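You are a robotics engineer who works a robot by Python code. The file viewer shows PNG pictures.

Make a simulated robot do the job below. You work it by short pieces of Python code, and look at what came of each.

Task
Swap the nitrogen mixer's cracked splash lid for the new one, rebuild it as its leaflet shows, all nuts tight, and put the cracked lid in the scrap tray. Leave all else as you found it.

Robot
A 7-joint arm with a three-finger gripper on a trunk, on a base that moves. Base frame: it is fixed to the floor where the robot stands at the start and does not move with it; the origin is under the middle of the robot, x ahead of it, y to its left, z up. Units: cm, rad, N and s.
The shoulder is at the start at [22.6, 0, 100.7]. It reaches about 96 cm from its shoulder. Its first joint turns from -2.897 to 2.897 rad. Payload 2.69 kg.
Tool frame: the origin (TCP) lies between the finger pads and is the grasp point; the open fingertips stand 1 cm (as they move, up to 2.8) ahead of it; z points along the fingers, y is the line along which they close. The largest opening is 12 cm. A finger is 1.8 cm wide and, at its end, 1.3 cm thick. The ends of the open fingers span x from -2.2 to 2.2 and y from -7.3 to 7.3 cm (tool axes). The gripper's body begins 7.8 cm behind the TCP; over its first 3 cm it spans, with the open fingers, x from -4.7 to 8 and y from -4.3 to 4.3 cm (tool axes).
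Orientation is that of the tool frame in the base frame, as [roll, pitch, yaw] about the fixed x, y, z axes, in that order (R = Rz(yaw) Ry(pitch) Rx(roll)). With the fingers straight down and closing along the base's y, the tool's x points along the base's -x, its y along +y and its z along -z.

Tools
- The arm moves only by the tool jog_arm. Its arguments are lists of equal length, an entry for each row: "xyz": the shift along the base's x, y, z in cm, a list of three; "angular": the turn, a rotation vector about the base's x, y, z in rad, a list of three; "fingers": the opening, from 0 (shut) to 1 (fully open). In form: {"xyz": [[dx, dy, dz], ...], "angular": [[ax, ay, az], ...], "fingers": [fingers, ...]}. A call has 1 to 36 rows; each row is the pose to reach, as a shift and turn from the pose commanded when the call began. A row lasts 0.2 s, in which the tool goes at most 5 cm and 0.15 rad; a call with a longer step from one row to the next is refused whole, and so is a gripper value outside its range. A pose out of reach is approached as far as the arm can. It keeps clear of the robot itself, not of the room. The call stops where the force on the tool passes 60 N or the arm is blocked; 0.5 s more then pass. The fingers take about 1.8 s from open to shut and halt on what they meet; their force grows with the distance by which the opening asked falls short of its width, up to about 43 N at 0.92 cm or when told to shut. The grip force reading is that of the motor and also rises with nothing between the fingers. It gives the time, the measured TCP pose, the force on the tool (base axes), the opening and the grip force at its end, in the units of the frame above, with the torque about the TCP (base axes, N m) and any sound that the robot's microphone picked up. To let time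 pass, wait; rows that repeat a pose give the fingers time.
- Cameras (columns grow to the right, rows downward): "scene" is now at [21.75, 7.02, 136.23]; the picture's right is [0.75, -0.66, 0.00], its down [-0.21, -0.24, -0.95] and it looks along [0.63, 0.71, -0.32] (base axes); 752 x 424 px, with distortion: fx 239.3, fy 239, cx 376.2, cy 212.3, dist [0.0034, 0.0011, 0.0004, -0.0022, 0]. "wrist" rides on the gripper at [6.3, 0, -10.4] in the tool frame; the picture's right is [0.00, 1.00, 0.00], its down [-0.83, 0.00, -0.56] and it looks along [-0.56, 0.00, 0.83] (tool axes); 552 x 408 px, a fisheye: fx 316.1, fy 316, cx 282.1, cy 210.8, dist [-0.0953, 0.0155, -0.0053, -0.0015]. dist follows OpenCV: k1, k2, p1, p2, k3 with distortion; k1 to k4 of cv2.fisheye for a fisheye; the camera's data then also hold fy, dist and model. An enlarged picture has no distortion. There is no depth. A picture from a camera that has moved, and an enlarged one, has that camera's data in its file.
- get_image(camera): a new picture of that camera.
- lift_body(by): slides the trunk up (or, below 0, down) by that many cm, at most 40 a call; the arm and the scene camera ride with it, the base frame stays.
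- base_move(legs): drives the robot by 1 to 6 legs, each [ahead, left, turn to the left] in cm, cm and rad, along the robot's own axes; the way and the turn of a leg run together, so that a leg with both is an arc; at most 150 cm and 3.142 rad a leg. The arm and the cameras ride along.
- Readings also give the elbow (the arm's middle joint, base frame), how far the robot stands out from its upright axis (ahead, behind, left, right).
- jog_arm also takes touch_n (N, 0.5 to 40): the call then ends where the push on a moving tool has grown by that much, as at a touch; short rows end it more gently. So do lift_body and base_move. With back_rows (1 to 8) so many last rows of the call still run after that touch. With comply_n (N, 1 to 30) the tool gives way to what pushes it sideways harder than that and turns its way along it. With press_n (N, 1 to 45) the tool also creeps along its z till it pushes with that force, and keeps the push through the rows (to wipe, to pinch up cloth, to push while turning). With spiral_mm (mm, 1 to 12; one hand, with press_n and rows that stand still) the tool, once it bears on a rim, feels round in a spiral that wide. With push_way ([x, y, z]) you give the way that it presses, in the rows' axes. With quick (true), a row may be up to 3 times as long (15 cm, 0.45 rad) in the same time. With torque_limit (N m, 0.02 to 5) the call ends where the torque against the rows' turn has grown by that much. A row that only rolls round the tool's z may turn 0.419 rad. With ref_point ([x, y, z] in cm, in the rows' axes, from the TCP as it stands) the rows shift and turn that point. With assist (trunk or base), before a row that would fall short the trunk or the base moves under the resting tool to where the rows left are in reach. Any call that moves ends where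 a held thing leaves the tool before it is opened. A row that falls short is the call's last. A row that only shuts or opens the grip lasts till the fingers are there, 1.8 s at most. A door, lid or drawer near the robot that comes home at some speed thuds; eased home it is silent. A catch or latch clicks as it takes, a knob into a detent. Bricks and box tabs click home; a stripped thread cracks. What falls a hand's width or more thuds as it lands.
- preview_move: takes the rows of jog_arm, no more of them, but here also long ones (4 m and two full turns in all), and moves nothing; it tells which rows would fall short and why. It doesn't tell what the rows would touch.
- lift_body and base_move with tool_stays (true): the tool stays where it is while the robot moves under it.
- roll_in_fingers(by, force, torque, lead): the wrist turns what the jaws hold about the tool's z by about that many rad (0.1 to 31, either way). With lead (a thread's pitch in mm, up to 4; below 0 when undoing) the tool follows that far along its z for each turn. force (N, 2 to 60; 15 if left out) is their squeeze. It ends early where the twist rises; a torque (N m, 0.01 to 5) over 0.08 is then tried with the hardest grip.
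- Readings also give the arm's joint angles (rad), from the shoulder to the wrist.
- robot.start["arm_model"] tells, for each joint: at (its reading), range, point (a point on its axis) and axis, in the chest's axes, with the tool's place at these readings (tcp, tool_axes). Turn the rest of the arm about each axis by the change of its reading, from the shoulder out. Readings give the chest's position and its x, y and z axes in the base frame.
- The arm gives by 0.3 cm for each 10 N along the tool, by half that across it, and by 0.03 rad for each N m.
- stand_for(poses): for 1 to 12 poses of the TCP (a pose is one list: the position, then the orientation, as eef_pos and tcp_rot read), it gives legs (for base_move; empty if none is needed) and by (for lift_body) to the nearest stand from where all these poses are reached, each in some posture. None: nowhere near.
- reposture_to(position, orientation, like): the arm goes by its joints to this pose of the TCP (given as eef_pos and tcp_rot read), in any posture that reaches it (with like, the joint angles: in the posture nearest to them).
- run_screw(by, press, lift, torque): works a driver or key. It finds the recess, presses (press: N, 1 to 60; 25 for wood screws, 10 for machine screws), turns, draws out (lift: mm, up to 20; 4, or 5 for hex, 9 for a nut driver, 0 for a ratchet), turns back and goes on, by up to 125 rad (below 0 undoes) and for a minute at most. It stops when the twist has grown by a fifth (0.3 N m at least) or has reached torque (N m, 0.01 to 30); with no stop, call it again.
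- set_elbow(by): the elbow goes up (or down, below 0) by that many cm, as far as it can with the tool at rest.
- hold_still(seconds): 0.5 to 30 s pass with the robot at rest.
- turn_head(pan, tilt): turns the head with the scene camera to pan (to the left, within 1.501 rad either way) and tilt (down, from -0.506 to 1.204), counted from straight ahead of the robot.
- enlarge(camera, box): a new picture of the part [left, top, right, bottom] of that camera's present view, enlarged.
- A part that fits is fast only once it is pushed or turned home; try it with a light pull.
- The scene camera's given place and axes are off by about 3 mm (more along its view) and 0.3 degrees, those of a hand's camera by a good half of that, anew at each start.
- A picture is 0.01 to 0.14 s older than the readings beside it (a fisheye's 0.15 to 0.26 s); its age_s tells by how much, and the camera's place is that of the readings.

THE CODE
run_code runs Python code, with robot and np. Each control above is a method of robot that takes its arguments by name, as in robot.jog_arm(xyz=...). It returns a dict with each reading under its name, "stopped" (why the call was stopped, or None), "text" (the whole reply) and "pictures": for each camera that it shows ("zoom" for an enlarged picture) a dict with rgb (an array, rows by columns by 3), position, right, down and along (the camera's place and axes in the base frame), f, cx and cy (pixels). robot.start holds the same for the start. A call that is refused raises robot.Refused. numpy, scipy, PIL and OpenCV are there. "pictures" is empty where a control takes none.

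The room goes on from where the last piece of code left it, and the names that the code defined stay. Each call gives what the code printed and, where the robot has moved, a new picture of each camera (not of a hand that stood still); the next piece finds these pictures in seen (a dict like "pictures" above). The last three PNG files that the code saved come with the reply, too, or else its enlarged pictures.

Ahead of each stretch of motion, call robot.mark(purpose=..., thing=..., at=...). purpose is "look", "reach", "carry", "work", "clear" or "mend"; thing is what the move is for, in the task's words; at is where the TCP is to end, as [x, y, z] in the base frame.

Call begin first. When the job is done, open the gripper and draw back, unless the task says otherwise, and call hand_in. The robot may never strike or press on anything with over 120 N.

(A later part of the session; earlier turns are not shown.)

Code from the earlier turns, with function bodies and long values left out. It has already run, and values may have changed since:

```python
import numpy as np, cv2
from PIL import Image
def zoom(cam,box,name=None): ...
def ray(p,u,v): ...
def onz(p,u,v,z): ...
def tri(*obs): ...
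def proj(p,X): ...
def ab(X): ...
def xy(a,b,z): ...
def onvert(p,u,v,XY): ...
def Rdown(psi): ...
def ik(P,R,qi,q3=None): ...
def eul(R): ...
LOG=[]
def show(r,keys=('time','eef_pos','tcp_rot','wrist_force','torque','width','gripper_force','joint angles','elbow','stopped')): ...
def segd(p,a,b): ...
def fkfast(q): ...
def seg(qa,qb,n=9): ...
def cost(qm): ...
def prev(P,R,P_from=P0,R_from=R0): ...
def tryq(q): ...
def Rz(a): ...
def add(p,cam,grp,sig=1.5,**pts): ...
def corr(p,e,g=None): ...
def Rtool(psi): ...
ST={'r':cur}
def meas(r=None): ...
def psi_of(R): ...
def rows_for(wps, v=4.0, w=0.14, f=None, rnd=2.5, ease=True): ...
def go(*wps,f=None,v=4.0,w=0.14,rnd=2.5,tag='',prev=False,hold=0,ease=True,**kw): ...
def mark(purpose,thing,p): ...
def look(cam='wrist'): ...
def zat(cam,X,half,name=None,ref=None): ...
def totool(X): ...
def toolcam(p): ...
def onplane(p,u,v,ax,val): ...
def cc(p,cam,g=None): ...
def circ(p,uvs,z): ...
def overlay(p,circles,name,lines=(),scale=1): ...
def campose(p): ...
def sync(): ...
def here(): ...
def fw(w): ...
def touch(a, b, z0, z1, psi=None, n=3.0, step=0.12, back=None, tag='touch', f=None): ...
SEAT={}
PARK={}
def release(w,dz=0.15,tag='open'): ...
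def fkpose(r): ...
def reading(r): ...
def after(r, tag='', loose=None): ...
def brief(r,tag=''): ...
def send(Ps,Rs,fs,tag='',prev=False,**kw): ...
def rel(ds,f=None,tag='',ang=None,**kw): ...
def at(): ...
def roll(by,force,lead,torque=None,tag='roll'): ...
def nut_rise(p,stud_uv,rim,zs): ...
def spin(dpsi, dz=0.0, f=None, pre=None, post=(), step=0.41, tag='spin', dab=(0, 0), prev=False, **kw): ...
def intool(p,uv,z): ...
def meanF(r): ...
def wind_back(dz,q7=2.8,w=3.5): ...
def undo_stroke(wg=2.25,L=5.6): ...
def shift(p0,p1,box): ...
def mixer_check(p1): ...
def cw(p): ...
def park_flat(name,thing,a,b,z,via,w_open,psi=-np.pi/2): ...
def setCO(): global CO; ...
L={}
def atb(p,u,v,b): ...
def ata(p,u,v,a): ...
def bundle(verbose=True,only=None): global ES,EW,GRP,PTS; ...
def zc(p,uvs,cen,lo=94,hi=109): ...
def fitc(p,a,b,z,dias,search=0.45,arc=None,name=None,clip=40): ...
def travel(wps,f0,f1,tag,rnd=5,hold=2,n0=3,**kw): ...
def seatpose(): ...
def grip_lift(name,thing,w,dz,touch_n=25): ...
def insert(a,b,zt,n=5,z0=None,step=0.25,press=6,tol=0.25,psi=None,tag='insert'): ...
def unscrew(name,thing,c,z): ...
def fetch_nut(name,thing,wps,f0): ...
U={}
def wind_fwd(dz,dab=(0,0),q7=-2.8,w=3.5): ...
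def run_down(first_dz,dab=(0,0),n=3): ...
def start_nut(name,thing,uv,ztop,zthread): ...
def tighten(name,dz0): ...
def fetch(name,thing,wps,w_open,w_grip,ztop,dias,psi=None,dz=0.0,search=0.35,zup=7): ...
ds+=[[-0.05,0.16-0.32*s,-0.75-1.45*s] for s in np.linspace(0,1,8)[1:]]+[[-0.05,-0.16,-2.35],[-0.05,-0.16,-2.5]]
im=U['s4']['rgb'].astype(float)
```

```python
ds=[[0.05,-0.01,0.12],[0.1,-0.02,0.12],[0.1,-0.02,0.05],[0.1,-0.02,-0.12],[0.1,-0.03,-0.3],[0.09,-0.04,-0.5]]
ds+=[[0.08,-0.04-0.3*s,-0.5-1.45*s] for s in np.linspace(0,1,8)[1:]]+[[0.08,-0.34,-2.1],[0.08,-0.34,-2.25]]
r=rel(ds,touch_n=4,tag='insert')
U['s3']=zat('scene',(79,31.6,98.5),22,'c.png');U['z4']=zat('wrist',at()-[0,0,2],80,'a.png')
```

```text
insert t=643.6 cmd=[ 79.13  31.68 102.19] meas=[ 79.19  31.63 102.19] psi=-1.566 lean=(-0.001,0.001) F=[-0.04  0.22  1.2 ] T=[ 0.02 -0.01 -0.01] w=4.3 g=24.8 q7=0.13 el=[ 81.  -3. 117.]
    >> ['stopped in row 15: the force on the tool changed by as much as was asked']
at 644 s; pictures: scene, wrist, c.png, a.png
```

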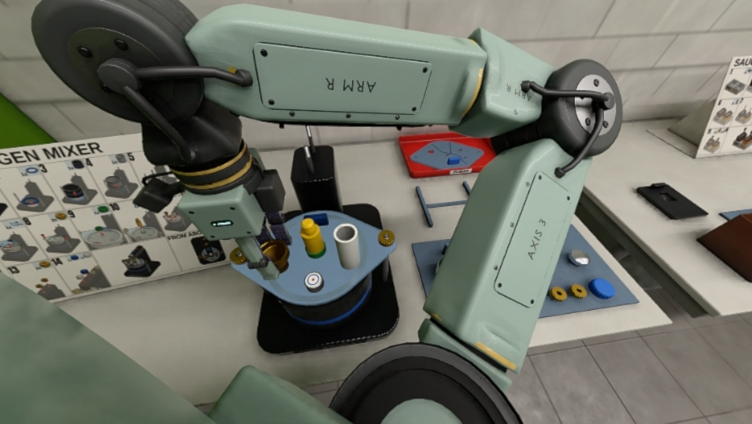

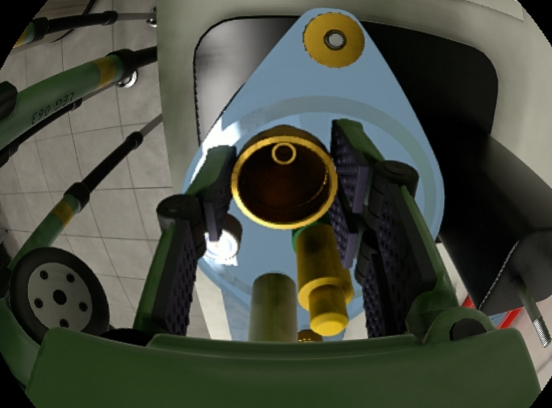

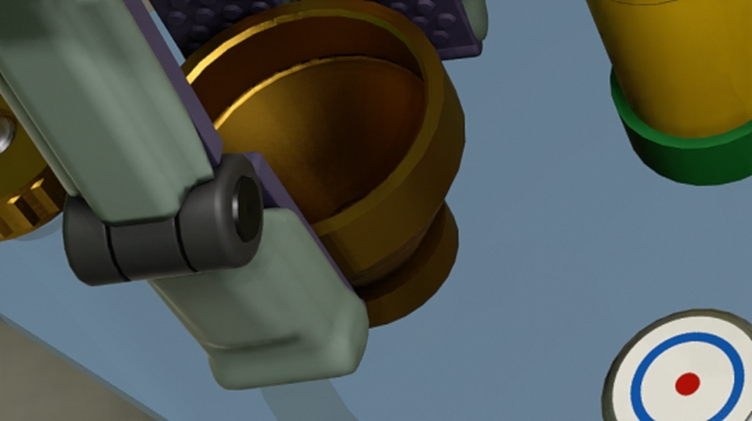

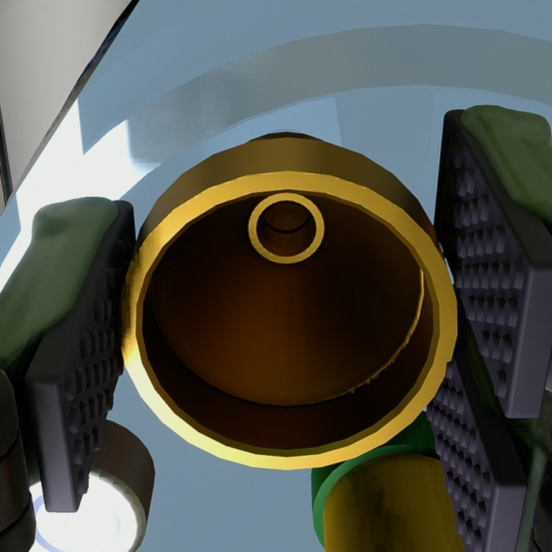

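```python
mark('clear','brass funnel',(79.1,31.7,109))
rel([[0,0,0]],f=fw(5.3),tag='open')
h=here();P,ps=PARK['arm'];mark('reach',"mixer's arm",P)
travel([((h[0],h[1],110.5),None),((79.5,8,110),None),((P[0],P[1],93),-np.pi/2),((P[0],P[1],P[2]),None)],ST['f'],fw(6.8),'at arm',n0=5,rnd=2.5)
V={};V['p']=zoom('wrist',[195,80,375,200],'a.png');V['h']=zoom('wrist',[223,215,343,345],'b.png')
Image.fromarray(L['in_p']['rgb']).save('c.png')
```

```text
open t=644.1 cmd=[ 79.14  31.67 102.18] meas=[ 79.18  31.63 102.18] psi=-1.566 lean=(-0.001,0.001) F=[ 0.17 -0.15 -0.5 ] T=[ 0.02 -0.03  0.01] w=5.31 g=0.0 q7=0.13 el=[ 81.  -3. 117.]
    >> ['mean force: [0.05, 0.15, 0.5]']
at arm t=648.4 cmd=[ 80.85 -10.01  84.81] meas=[ 80.74 -10.02  84.75] psi=-1.573 lean=(0.003,0.002) F=[ 0.6   0.66 -0.1 ] T=[-0.02 -0.    0.  ] w=6.83 g=0.0 q7=-1.28 el=[ 45. -17. 106.]
    >> ['mean force: [0.38, -0.5, -0.26]']
at 648 s; pictures: scene, wrist, a.png, b.png, c.png
```

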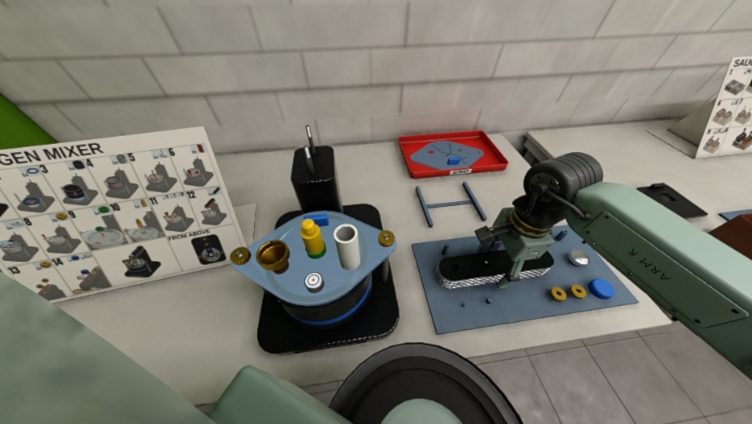

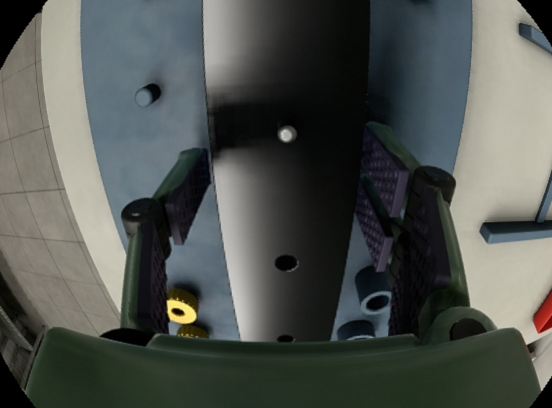

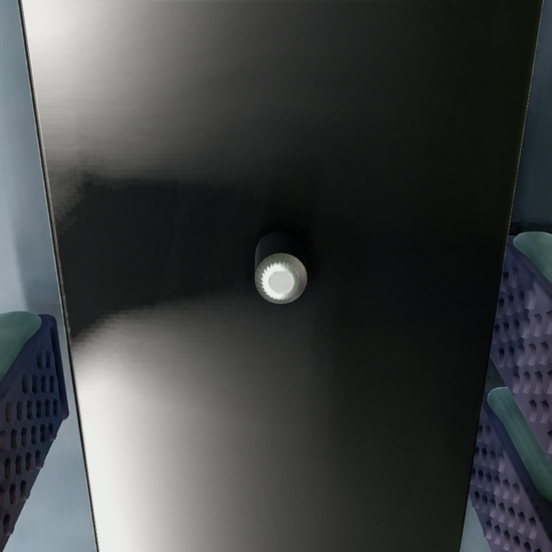

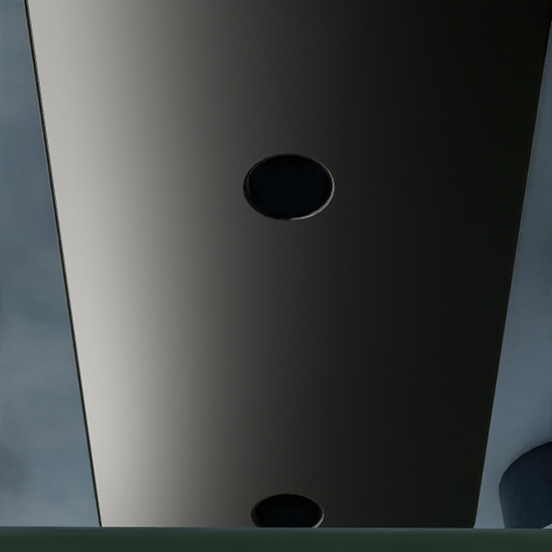

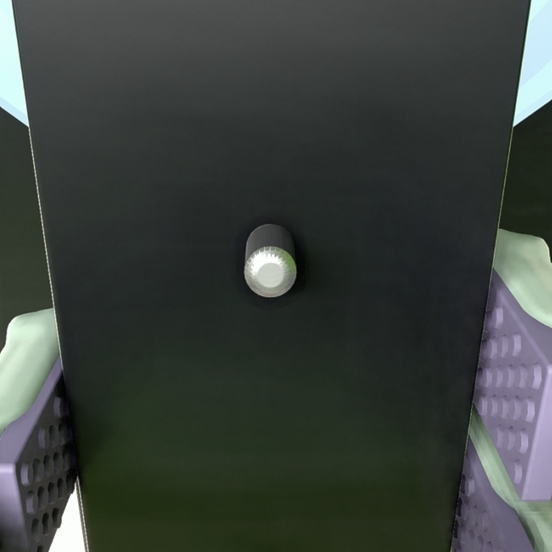

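```python
mark('work',"mixer's arm",(80.97,-10.07,84.8))
r=rel([[0.12,-0.06,0]]*5,f=fw(4.6),tag='grip')
S=SEAT['arm'][0];mark('carry',"mixer's arm",S)
h=here()
r=travel([((h[0],h[1],98),None),((82,-7,112),-1.5),((87,13,114),-0.55),((S[0],S[1],113.8),0)],ST['f'],ST['f'],'over studs',rnd=3,v=3.5,hold=3)
V['p2']=zoom('wrist',[195,80,375,200],'a.png');V['w']=ST['img'];V['s']=zat('scene',(90,26,106),65,'b.png');Image.fromarray(L['up_s']['rgb']).save('c.png')
```

```text
grip t=649.5 cmd=[ 80.95 -10.07  84.79] meas=[ 80.86 -10.08  84.74] psi=-1.571 lean=(0.004,0.002) F=[-0.48  0.13 -0.2 ] T=[-0.03 -0.01  0.07] w=5.6 g=41.9 q7=-1.28 el=[ 45. -17. 106.]
    >> ['mean force: [-1.06, -0.04, 0.25]']
over studs t=654.4 cmd=[ 90.63  26.04 113.8 ] meas=[ 90.57  26.12 113.56] psi=-0.001 lean=(0.003,0.002) F=[ 0.14 -0.25 -8.3 ] T=[-0.01  0.03 -0.01] w=5.6 g=41.0 q7=-1.93 el=[ 77.  -4. 122.]
    >> ['mean force: [0.21, 0.48, -8.23]']
at 654 s; pictures: scene, wrist, a.png, b.png, c.png
```

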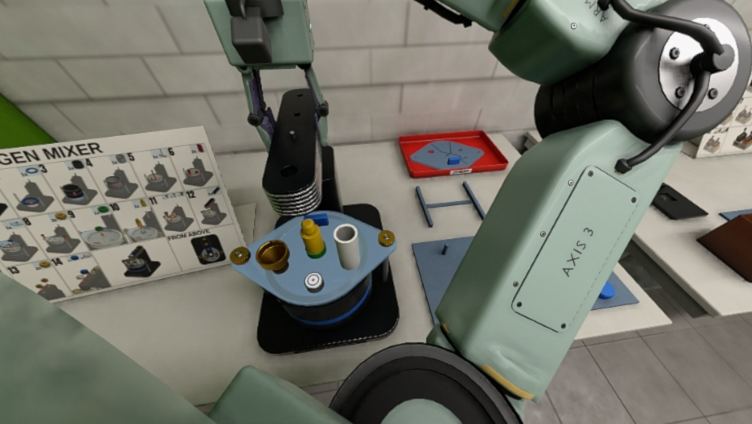

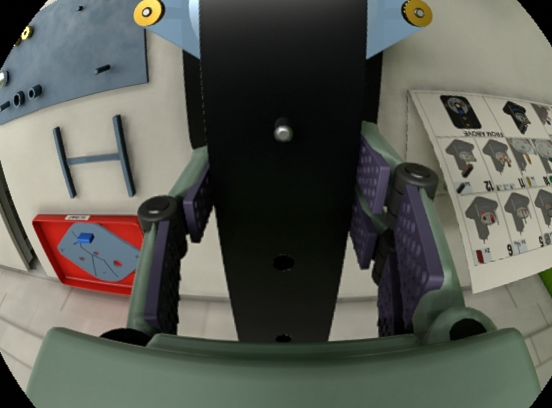

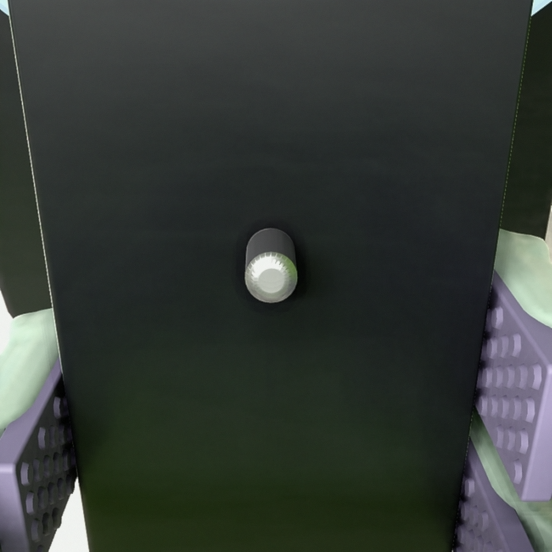

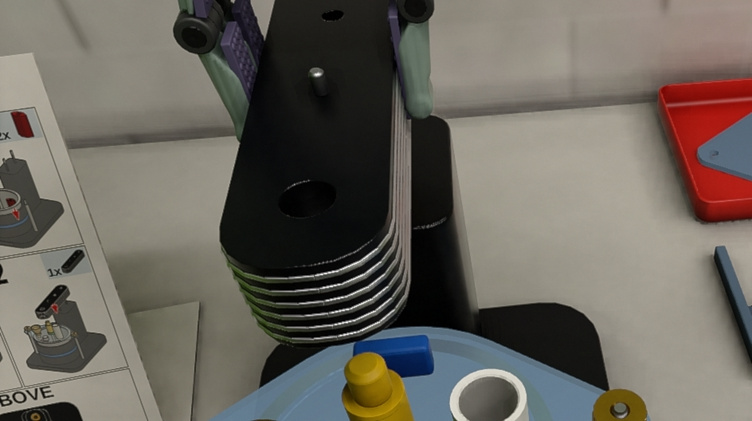

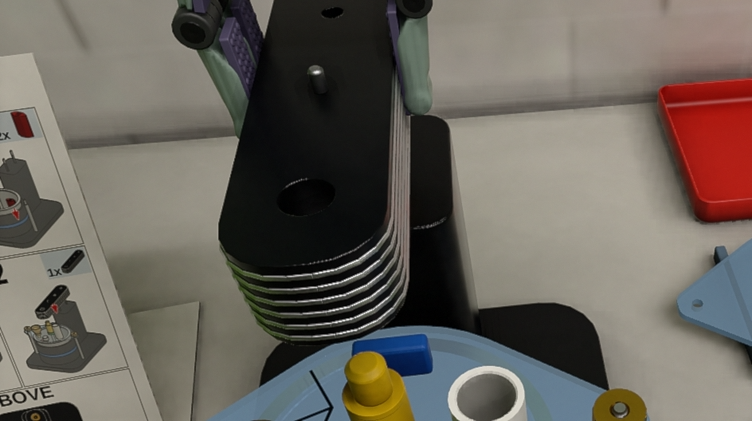

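```python
ST['P']=xy(90.62,26.05,113.65)
r=touch(90.62,26.03,112.6,106.1,psi=0,n=6,step=0.28)
V['s2']=zat('scene',(90,26,106),55,'b.png')
```

```text
touch t=660.6 cmd=[ 90.63  26.03 106.78] meas=[ 90.68  26.04 106.51] psi=-0.002 lean=(0.007,0.004) F=[-0.26  0.18 -9.3 ] T=[0.01 0.01 0.03] w=5.6 g=41.4 q7=-1.88 el=[ 78.  -6. 119.]
    >> ['stopped in row 27: the force on the tool changed by as much as was asked']
at 661 s; pictures: scene, wrist, b.png
```

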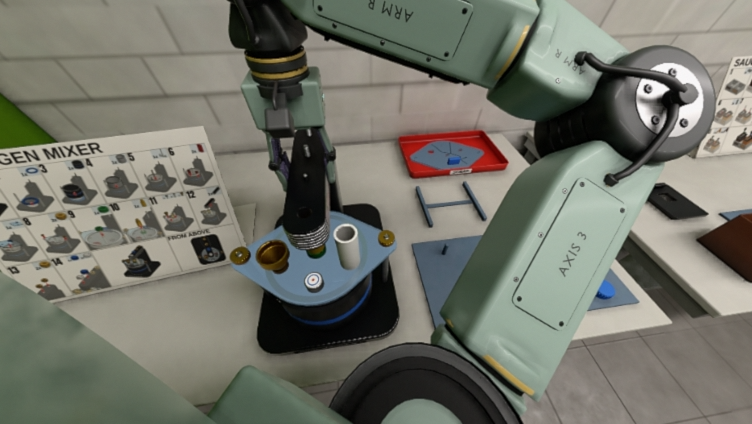

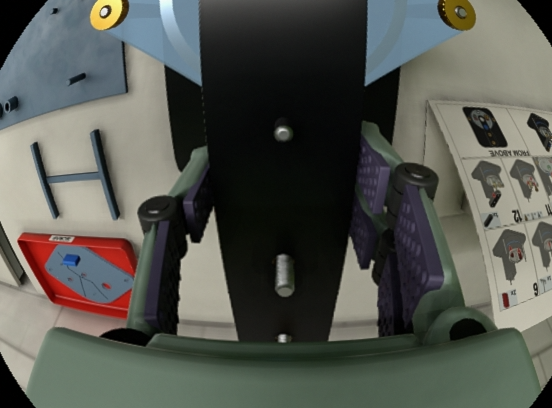

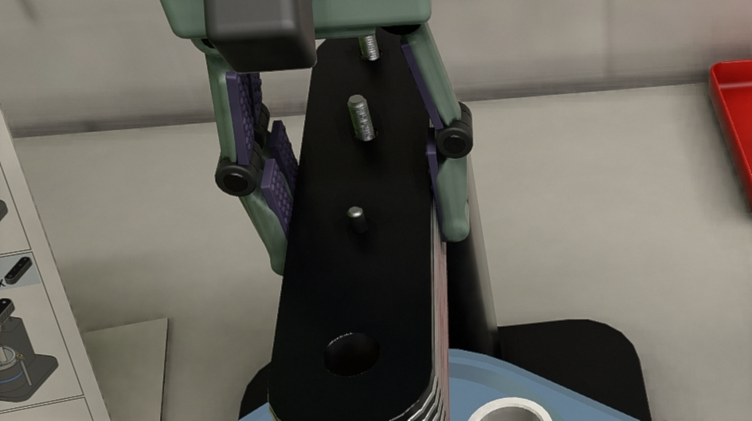

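```python
ST['P'][2]=ST['Pm'][2]
mark('carry','arm',(here()[0],here()[1],here()[2]-0.25))
r=rel([[0,0,-0.12],[0,0,-0.25],[0,0,-0.25],[0,0,-0.25]],tag='seat')
print(meanF(r),r['torque'],at())
zoom('scene',[225,205,405,310],'a.png')
```

```text
seat t=661.4 cmd=[ 90.64  26.03 106.45] meas=[ 90.65  26.04 106.54] psi=-0.002 lean=(0.002,0.005) F=[ 0.15 -0.56  0.5 ] T=[-0.03 -0.08 -0.03] w=5.6 g=41.3 q7=-1.88 el=[ 77.  -6. 119.]
    >> ['mean force: [-0.29, -0.29, 0.25]']
[-0.36 -0.2   0.25] [-0.01, -0.09, -0.03] [ 90.65  26.04 106.54]
at 661 s; pictures: scene, wrist, a.png
```

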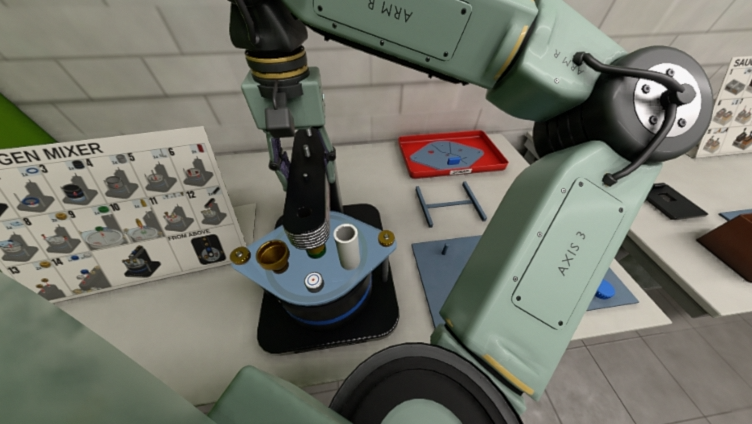

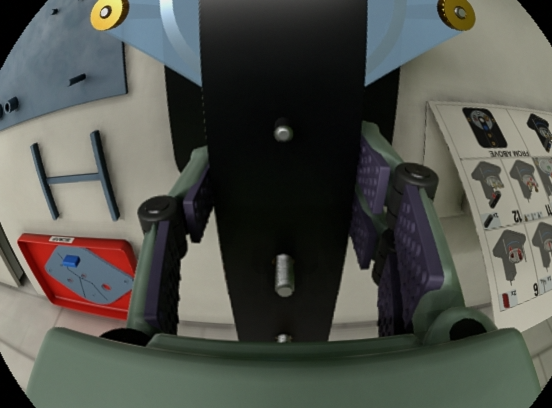

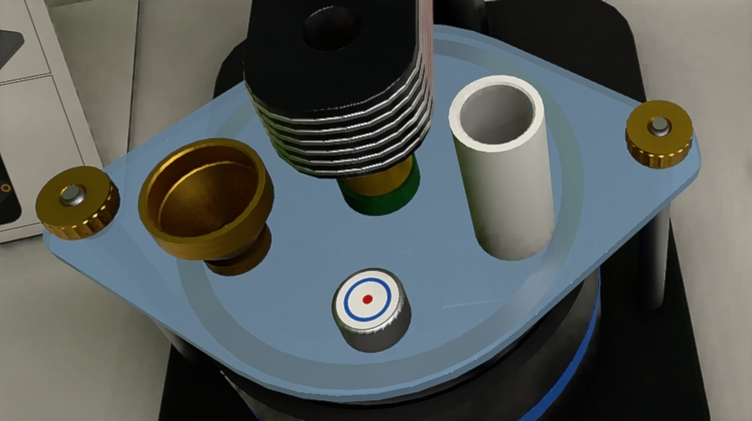

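```python
h=here();mark('clear','arm',(h[0],h[1],112.5))
rel([[0,0,0]]*2,f=fw(6.8),tag='open')
P=PARK['nB'][0]
wps=[((h[0],h[1],113.0),None),((86,8,112),-0.8)]
go(*(wps+[((P[0],P[1],90),-np.pi/2),((P[0],P[1],83.85),None)]),prev=True,rnd=3)
```

```text
open t=663.2 cmd=[ 90.63  26.04 106.49] meas=[ 90.58  26.05 106.55] psi=-0.002 lean=(0.001,0.005) F=[ 0.04 -0.22  0.5 ] T=[-0.04 -0.03  0.  ] w=6.79 g=0.1 q7=-1.88 el=[ 77.  -6. 119.]
    >> ['mean force: [0.13, -0.03, -1.71]']
 21 rows: every row is in reach
at 663 s; pictures: scene, wrist
```

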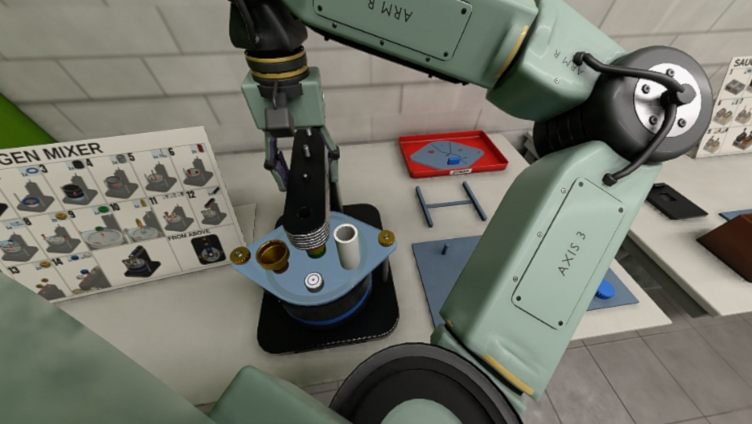

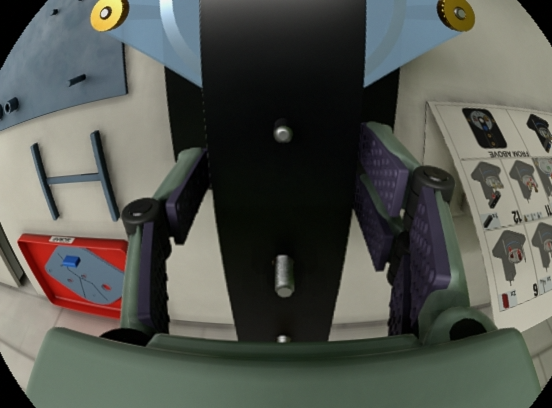

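```python
Ps,Rs=rows_for(wps+[((P[0],P[1],90),-np.pi/2),((P[0],P[1],83.85),None)],rnd=3)
print([np.round(ab(p),1).tolist() for p in Ps[:7]])
assert ab(Ps[3])[2]>111
fetch_nut('nB','arm nut',wps,ST['f'])
```

```text
[[90.6, 26.0, 107.8], [90.6, 26.0, 110.5], [90.2, 24.4, 112.8], [89.4, 21.3, 112.7], [88.6, 18.3, 112.6], [87.8, 15.1, 112.4], [87.0, 12.0, 112.2]]
at nut t=667.9 cmd=[ 73.31 -20.99  83.81] meas=[ 73.33 -21.05  83.72] psi=-1.572 lean=(0.002,0.001) F=[-0.59 -0.25 -0.4 ] T=[-0.03 -0.01  0.02] w=3.7 g=0.0 q7=-1.67 el=[ 38. -14. 104.]
    >> ['mean force: [-0.13, 0.05, -0.2]']
fit [ 73.4  -20.94] score 6.32 off map [0.09 0.04]
grip t=668.8 cmd=[ 73.41 -20.93  83.76] meas=[ 73.46 -20.89  83.6 ] psi=-1.571 lean=(0.003,0.001) F=[0.33 0.43 0.4 ] T=[0.   0.01 0.  ] w=2.53 g=16.0 q7=-1.67 el=[ 38. -14. 104.]
    >> ['mean force: [-0.01, -0.04, -0.03]']
at 669 s; pictures: scene, wrist, a.png
```

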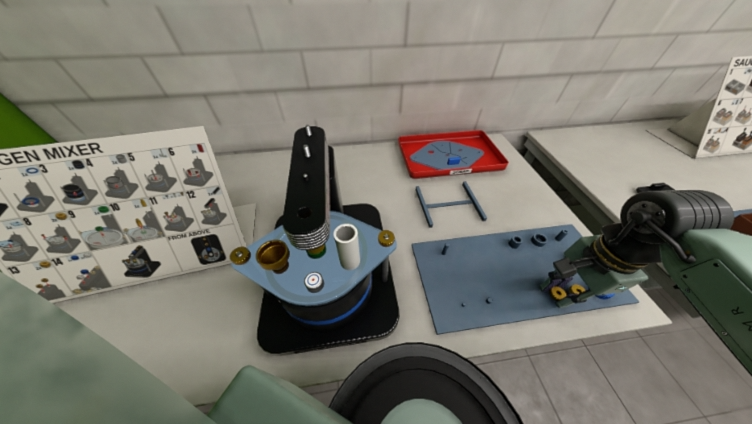

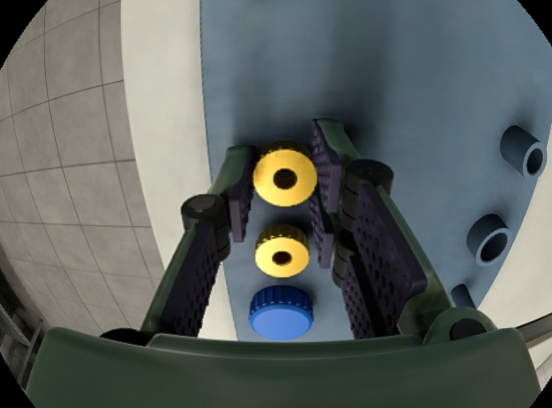

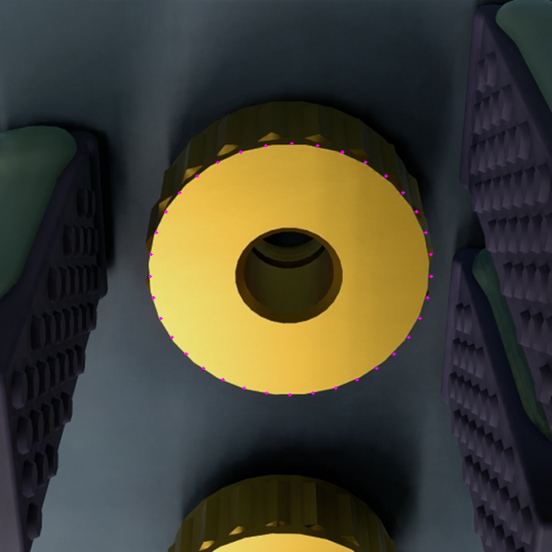

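```python
h=here();S=SEAT['nB'][0]
wps=[((h[0],h[1],91),None),((90,8,113),-0.2),((S[0],S[1],114.8),0.65)]
go(*wps,prev=True,rnd=5,hold=2)
Ps,Rs=rows_for(wps,rnd=5)
print([np.round(ab(p),1).tolist() for p in Ps])
```

```text
23 rows: every row is in reach
[[73.4, -20.9, 84.9], [73.4, -20.9, 87.5], [73.9, -20.0, 91.0], [75.3, -17.7, 93.5], [76.8, -14.9, 95.6], [78.4, -12.2, 97.7], [80.0, -9.4, 99.7], [81.6, -6.7, 101.8], [83.2, -3.9, 104.0], [84.8, -1.1, 106.1], [86.3, 1.6, 108.2], [87.9, 4.4, 110.3], [89.6, 7.3, 112.0], [91.3, 10.1, 113.0], [93.0, 12.9, 113.5], [94.7, 15.7, 113.8], [96.3, 18.5, 114.0], [98.1, 21.4, 114.3], [99.5, 23.8, 114.6], [100.4, 25.2, 114.7], [100.9, 26.1, 114.8]]
at 669 s; pictures: scene, wrist
```

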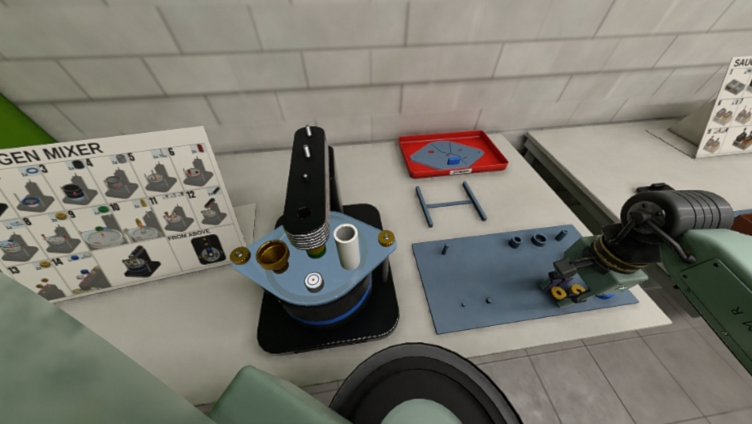

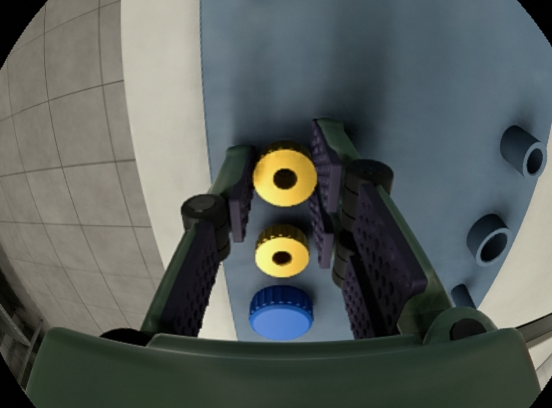

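```python
mark('carry','arm nut',(S[0],S[1],110.15))
travel(wps,ST['f'],ST['f'],'over stud',rnd=5,hold=2)
U['z']=zat('wrist',here()-[0,0,3.5],60,'b.png')
print(proj(cw(U['z']),xy(S[0],S[1],108.3)))
```

```text
over stud t=673.6 cmd=[100.9   26.09 114.79] meas=[100.9   26.16 114.74] psi=0.650 lean=(0.000,0.006) F=[-0.16 -0.58 -0.7 ] T=[ 0.    0.01 -0.01] w=2.53 g=15.5 q7=-2.78 el=[ 82.   1. 121.]
    >> ['mean force: [0.2, 0.47, -0.39]']
[[295.15 195.57]]
at 674 s; pictures: scene, wrist, b.png
```

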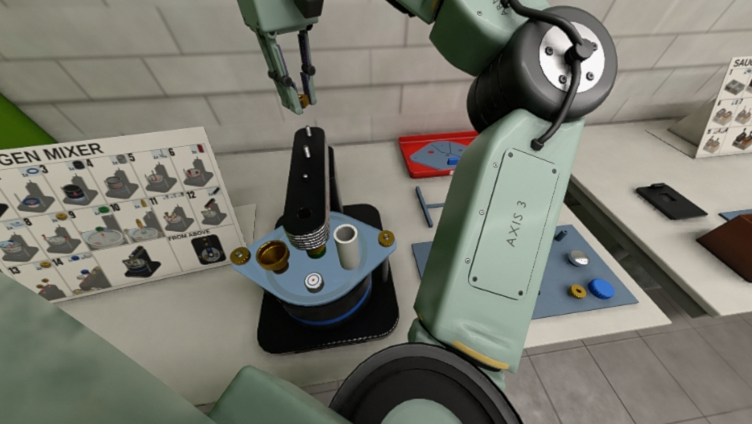

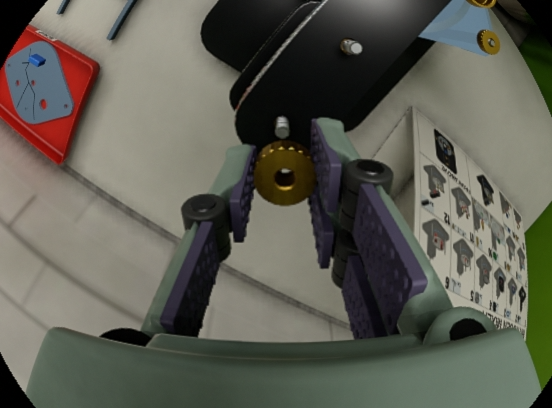

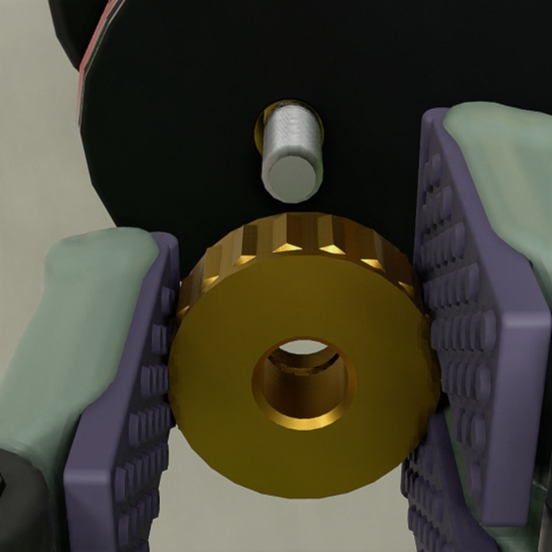

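```python
p=cw(U['z'])
for z in (108.0,108.3,108.6): print(z,ab(onz(p,292.5,178.5,z)))
print('hole',ab(onz(p,289.5,131,106.65)))
print(fitc(p,*here()[:2],here()[2]-1.5,[2.72,1.03],search=0.25,name='a.png'),here())
print(fitc(p,*here()[:2],here()[2]-1.4,[2.72,1.03],search=0.25),fitc(p,*here()[:2],here()[2]-1.3,[2.72,1.03],search=0.25))
```

```text
108.0 [100.83  25.98 108.  ]
108.3 [100.74  25.91 108.3 ]
108.6 [100.66  25.85 108.6 ]
hole [100.7   25.82 106.65]
fit [100.94  26.19] score 5.44 off map [0.04 0.1 ]
[100.94  26.19] [100.9   26.09 114.79]
fit [100.9   26.16] score 5.42 off map [0.   0.07]
fit [100.86  26.13] score 5.29 off map [-0.04  0.04]
[100.9   26.16] [100.86  26.13]
at 674 s; pictures: a.png
```

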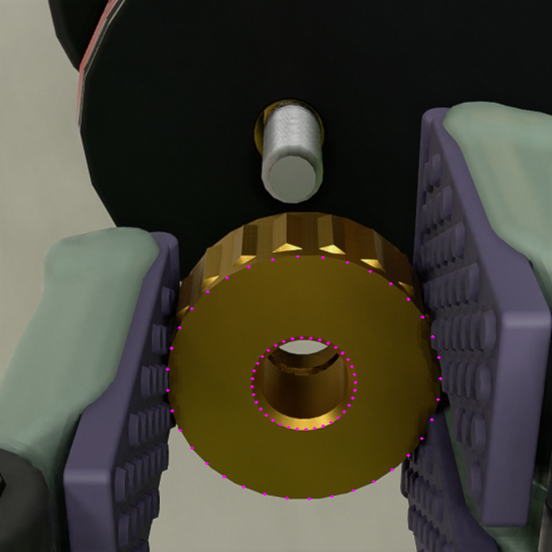

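```python
import time
time.sleep(0.5)
U['z']=zat('wrist',here()-[0,0,3.5],60,'b.png')
U['z2']=zat('wrist',(94.31,26,107.5),50,'a.png')
p2=cw(U['z2']);print(proj(p2,xy(94.31,26,108.3)),proj(p2,xy(94.31,26,106.65)))
U['s']=zoom('scene',[255,80,355,180],'c.png')
print(U['z']['age_s'] if 'age_s' in U['z'] else None)
```

```text
[[262.65 332.39]] [[239.01 325.44]]
0.248
at 674 s; pictures: b.png, a.png, c.png
```

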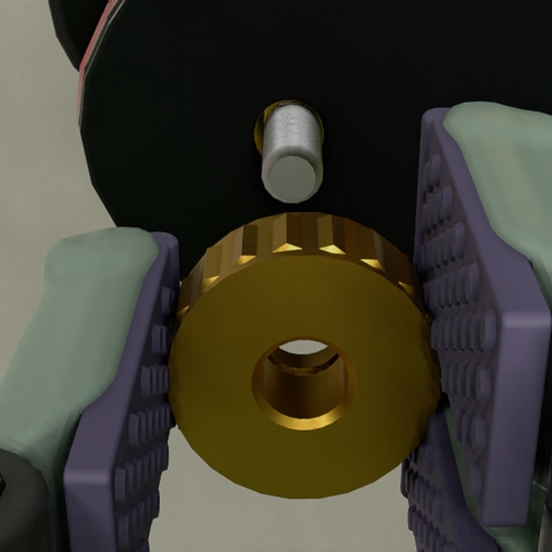

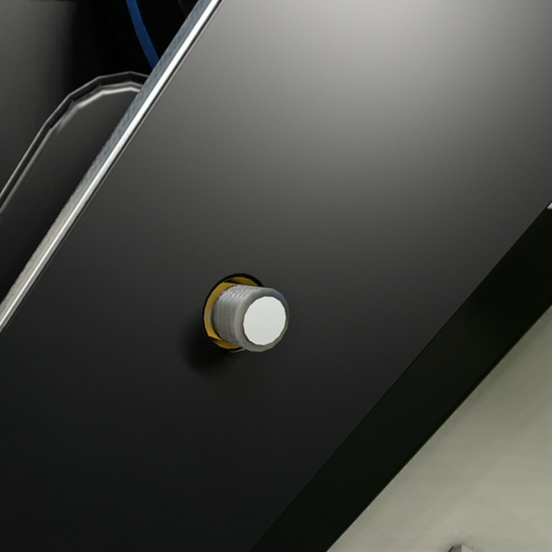

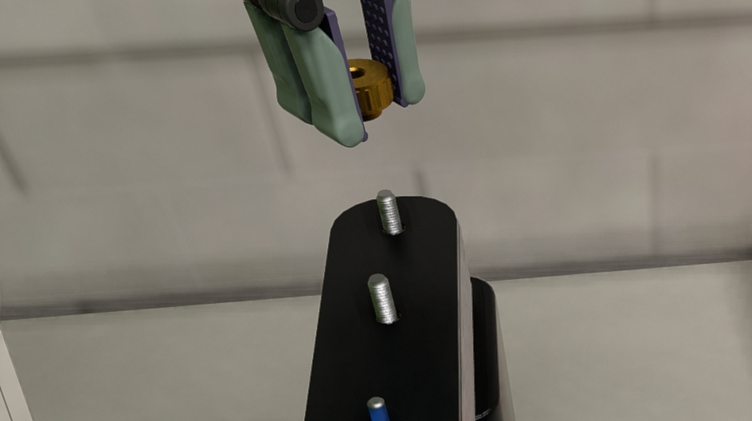

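```python
U['s']=zoom('scene',[270,90,340,140],'c.png')
ps=cc(U['s'],'s')
im=Image.fromarray(U['s']['rgb']);im=im.resize((im.width*2,im.height*2),Image.LANCZOS);im.save('c.png')
print(U['s']['rgb'].shape,ab(ps['position']))
print(proj(ps,xy(100.9,26.09,113.35))*2,proj(ps,xy(100.88,26.04,108.3))*2,proj(ps,xy(100.88,26.04,106.65))*2)
```

```text
(421, 752, 3) [ 58.94  19.34 130.88]
[[676.   133.57]] [[791.03 606.42]] [[822.94 743.39]]
at 674 s; pictures: c.png
```

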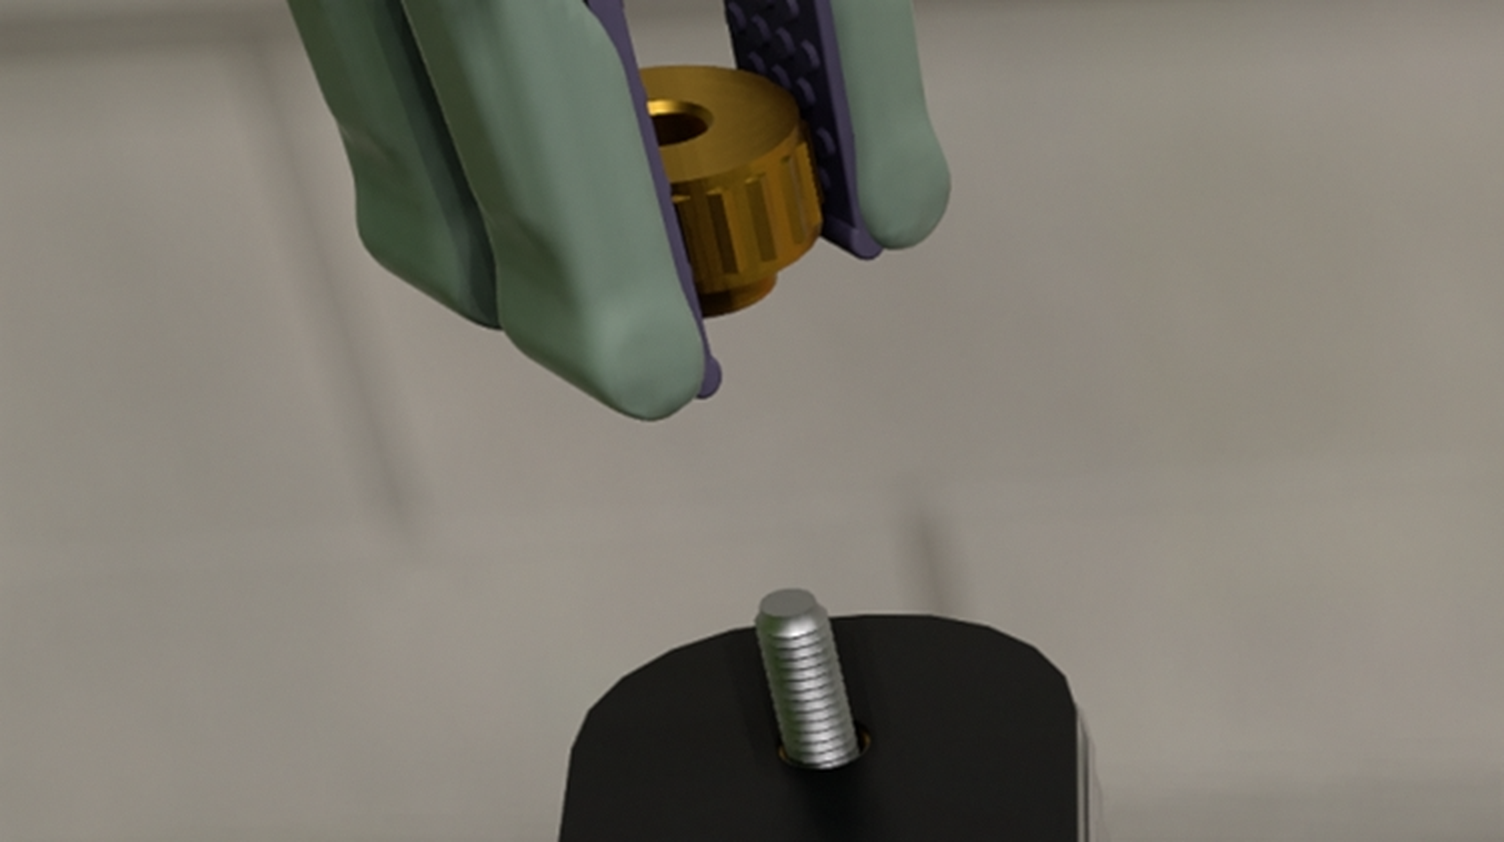

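```python
SEAT['nB']=(np.array([100.82,25.96,110.44]),SEAT['nB'][1])
print(start_nut('nB','arm nut',(292.5,178.5),108.3,110.15))
```

```text
fit [100.94  26.19] score 5.35 off map [0.04 0.1 ]
vision [100.7   25.81] map [100.82  25.96]
touch t=676.4 cmd=[100.78  25.87 111.13] meas=[100.82  25.84 111.13] psi=0.648 lean=(-0.001,0.005) F=[ 0.17  0.99 -1.  ] T=[0.05 0.02 0.02] w=2.53 g=15.4 q7=-2.75 el=[ 82.  -1. 119.]
    >> ['stopped in row 12: the force on the tool changed by as much as was asked']
settle t=678.5 cmd=[100.83  25.95 109.8 ] meas=[100.84  25.98 109.94] psi=0.650 lean=(0.001,0.007) F=[1.24 1.83 4.5 ] T=[ 0.04 -0.02  0.  ] w=2.53 g=16.0 q7=-2.73 el=[ 82.  -1. 119.]
    >> ['mean force: [-0.19, 1.3, 0.57]']
screw t=681.7 cmd=[100.8   25.96 109.75] meas=[100.81  25.99 109.86] psi=1.482 lean=(0.009,0.008) F=[3.81 1.74 2.  ] T=[-0.01 -0.04  0.01] w=2.53 g=15.8 q7=2.66 el=[ 80.  -2. 121.]
    >> ['mean force: [3.05, 2.28, 2.13]']
pull t=682.6 cmd=[100.79  25.95 110.07] meas=[100.81  25.99 109.86] psi=1.482 lean=(0.009,0.008) F=[ 2.7   2.98 -5.6 ] T=[ 0.04 -0.06  0.  ] w=2.53 g=16.1 q7=2.66 el=[ 80.  -2. 121.]
    >> ['mean force: [1.43, 3.21, -4.8]']
-4.799999999999999
at 683 s; pictures: scene, wrist
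```

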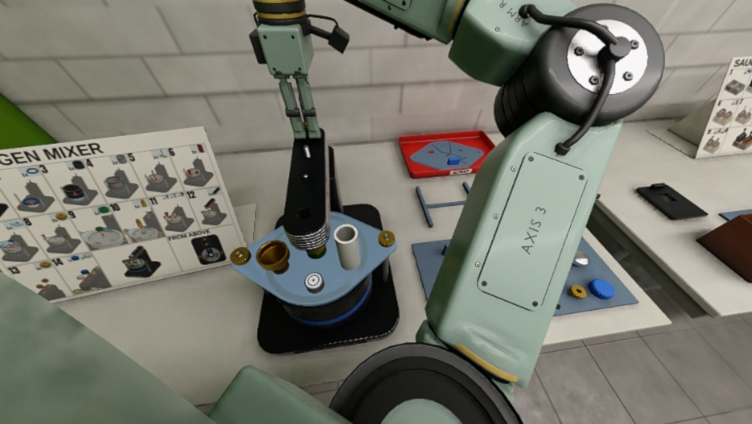

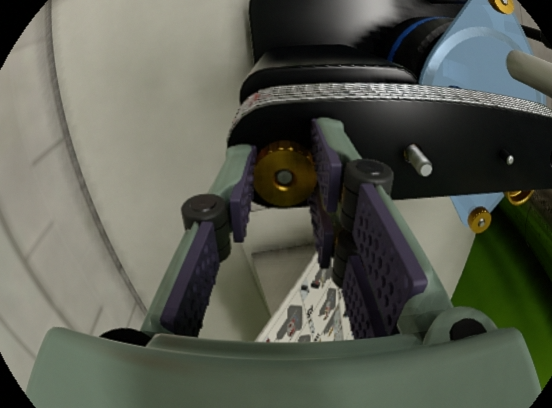

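```python
SEAT['nB']=(np.array([100.86,26.02,110.44]),SEAT['nB'][1])
mark('work','arm nut',(100.86,26.02,109.65))
print(tighten('nB',0.0))
```

```text
back t=687.1 cmd=[100.88  26.03 110.03] meas=[100.94  26.04 109.97] psi=0.662 lean=(-0.000,0.006) F=[-0.62  0.38 -0.5 ] T=[-0.03 -0.01 -0.03] w=3.52 g=0.0 q7=-2.70 el=[ 84.  -1. 116.]
screw t=691.0 cmd=[100.88  26.01 109.9 ] meas=[100.82  25.93 109.82] psi=1.439 lean=(0.005,0.005) F=[-4.17 -1.54  0.5 ] T=[-0.04  0.06 -0.02] w=2.51 g=9.3 q7=2.70 el=[ 80.  -1. 122.]
back t=695.1 cmd=[100.87  26.02 109.91] meas=[100.85  26.06 109.96] psi=0.658 lean=(-0.002,0.008) F=[ 0.51 -0.04  0.2 ] T=[ 0.02  0.01 -0.01] w=3.54 g=0.1 q7=-2.70 el=[ 84.  -1. 117.]
screw t=699.0 cmd=[100.88  26.01 109.77] meas=[100.86  25.99 109.67] psi=1.433 lean=(0.004,0.002) F=[-2.99 -1.03 -0.6 ] T=[-0.01  0.01  0.01] w=2.53 g=8.8 q7=2.71 el=[ 80.  -1. 122.]
back t=702.7 cmd=[100.89  26.01 109.78] meas=[100.93  26.   109.79] psi=0.666 lean=(-0.000,0.003) F=[ 0.54 -0.67 -1.  ] T=[ 0.03 -0.01  0.03] w=3.56 g=0.0 q7=-2.71 el=[ 84.  -1. 117.]
screw t=706.6 cmd=[100.88  26.03 109.66] meas=[100.79  26.12 109.65] psi=1.440 lean=(0.001,0.006) F=[-3.69 -0.21 -0.5 ] T=[-0.01  0.02  0.03] w=2.52 g=8.9 q7=2.70 el=[ 80.  -1. 122.]
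early False
back t=710.3 cmd=[100.88  26.03 109.67] meas=[100.88  26.04 109.71] psi=0.666 lean=(0.004,0.004) F=[ 0.04 -0.22 -0.2 ] T=[0. 0. 0.] w=3.46 g=0.1 q7=-2.71 el=[ 83.  -1. 116.]
seat t=716.6 cmd=[100.87  26.03 109.64] meas=[100.82  26.01 109.61] psi=2.969 lean=(0.001,0.003) F=[-0.32 -0.02  0.4 ] T=[ 0.01  0.04 -0.38] w=2.5 g=42.9 q7=1.21 el=[ 81.  -1. 120.]
    >> ['stopped in row 26: the torque grew by the amount asked; the commanded pose is now the measured one']
turned 3.9811330363066046
tighten t=717.6 cmd=[100.85  26.04 109.62] meas=[100.79  26.1  109.59] psi=2.880 lean=(0.004,0.005) F=[-1.24  0.76 -0.9 ] T=[ 0.08 -0.    0.24] w=2.5 g=42.4 q7=1.29 el=[ 81.  -1. 120.]
    >> ['mean force: [-0.95, -0.01, 0.06]']
0.24
at 718 s; pictures: scene, wrist
```

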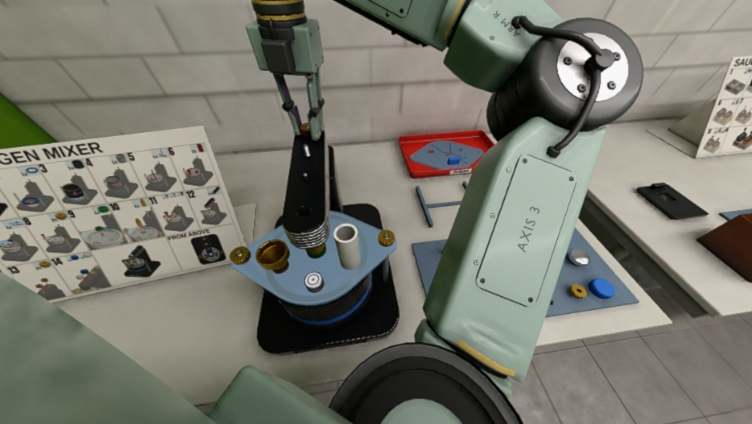

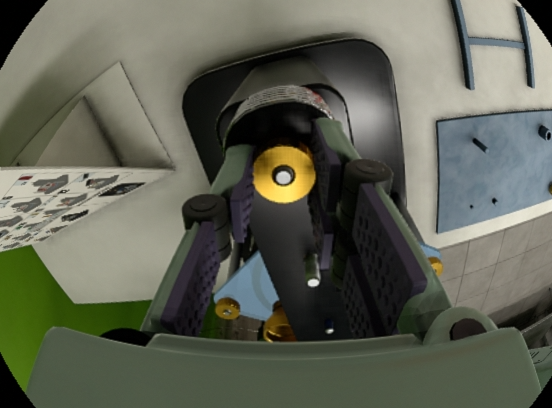

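```python
r=spin(-0.075,step=0.04,post=[(0,None)]*2,tag='tighten');print(r['torque'])
print([ (l.split('\n')[0],l.split('\n')[4],l.split('\n')[6]) for l in LOG if 'torque grew' in l][-4:])
zat('scene',(100.9,26,107.5),22,'a.png')
```

```text
tighten t=718.5 cmd=[100.83  26.07 109.59] meas=[100.71  26.19 109.52] psi=2.810 lean=(0.003,0.003) F=[-2.37  1.18  0.6 ] T=[-0.09  0.05  0.34] w=2.5 g=42.7 q7=1.38 el=[ 82.  -1. 120.]
    >> ['mean force: [-3.16, -0.39, -0.24]']
[-0.1, 0.02, 0.34]
[('time: 485.2', 'torque: [0.05, 0.0, -0.07]', 'gripper_force: 35.8'), ('time: 546.2', 'torque: [0.17, -0.16, -0.16]', 'gripper_force: 42.4'), ('time: 716.6', 'torque: [0.0, 0.04, -0.38]', 'gripper_force: 42.9')]
at 719 s; pictures: scene, wrist, a.png
```

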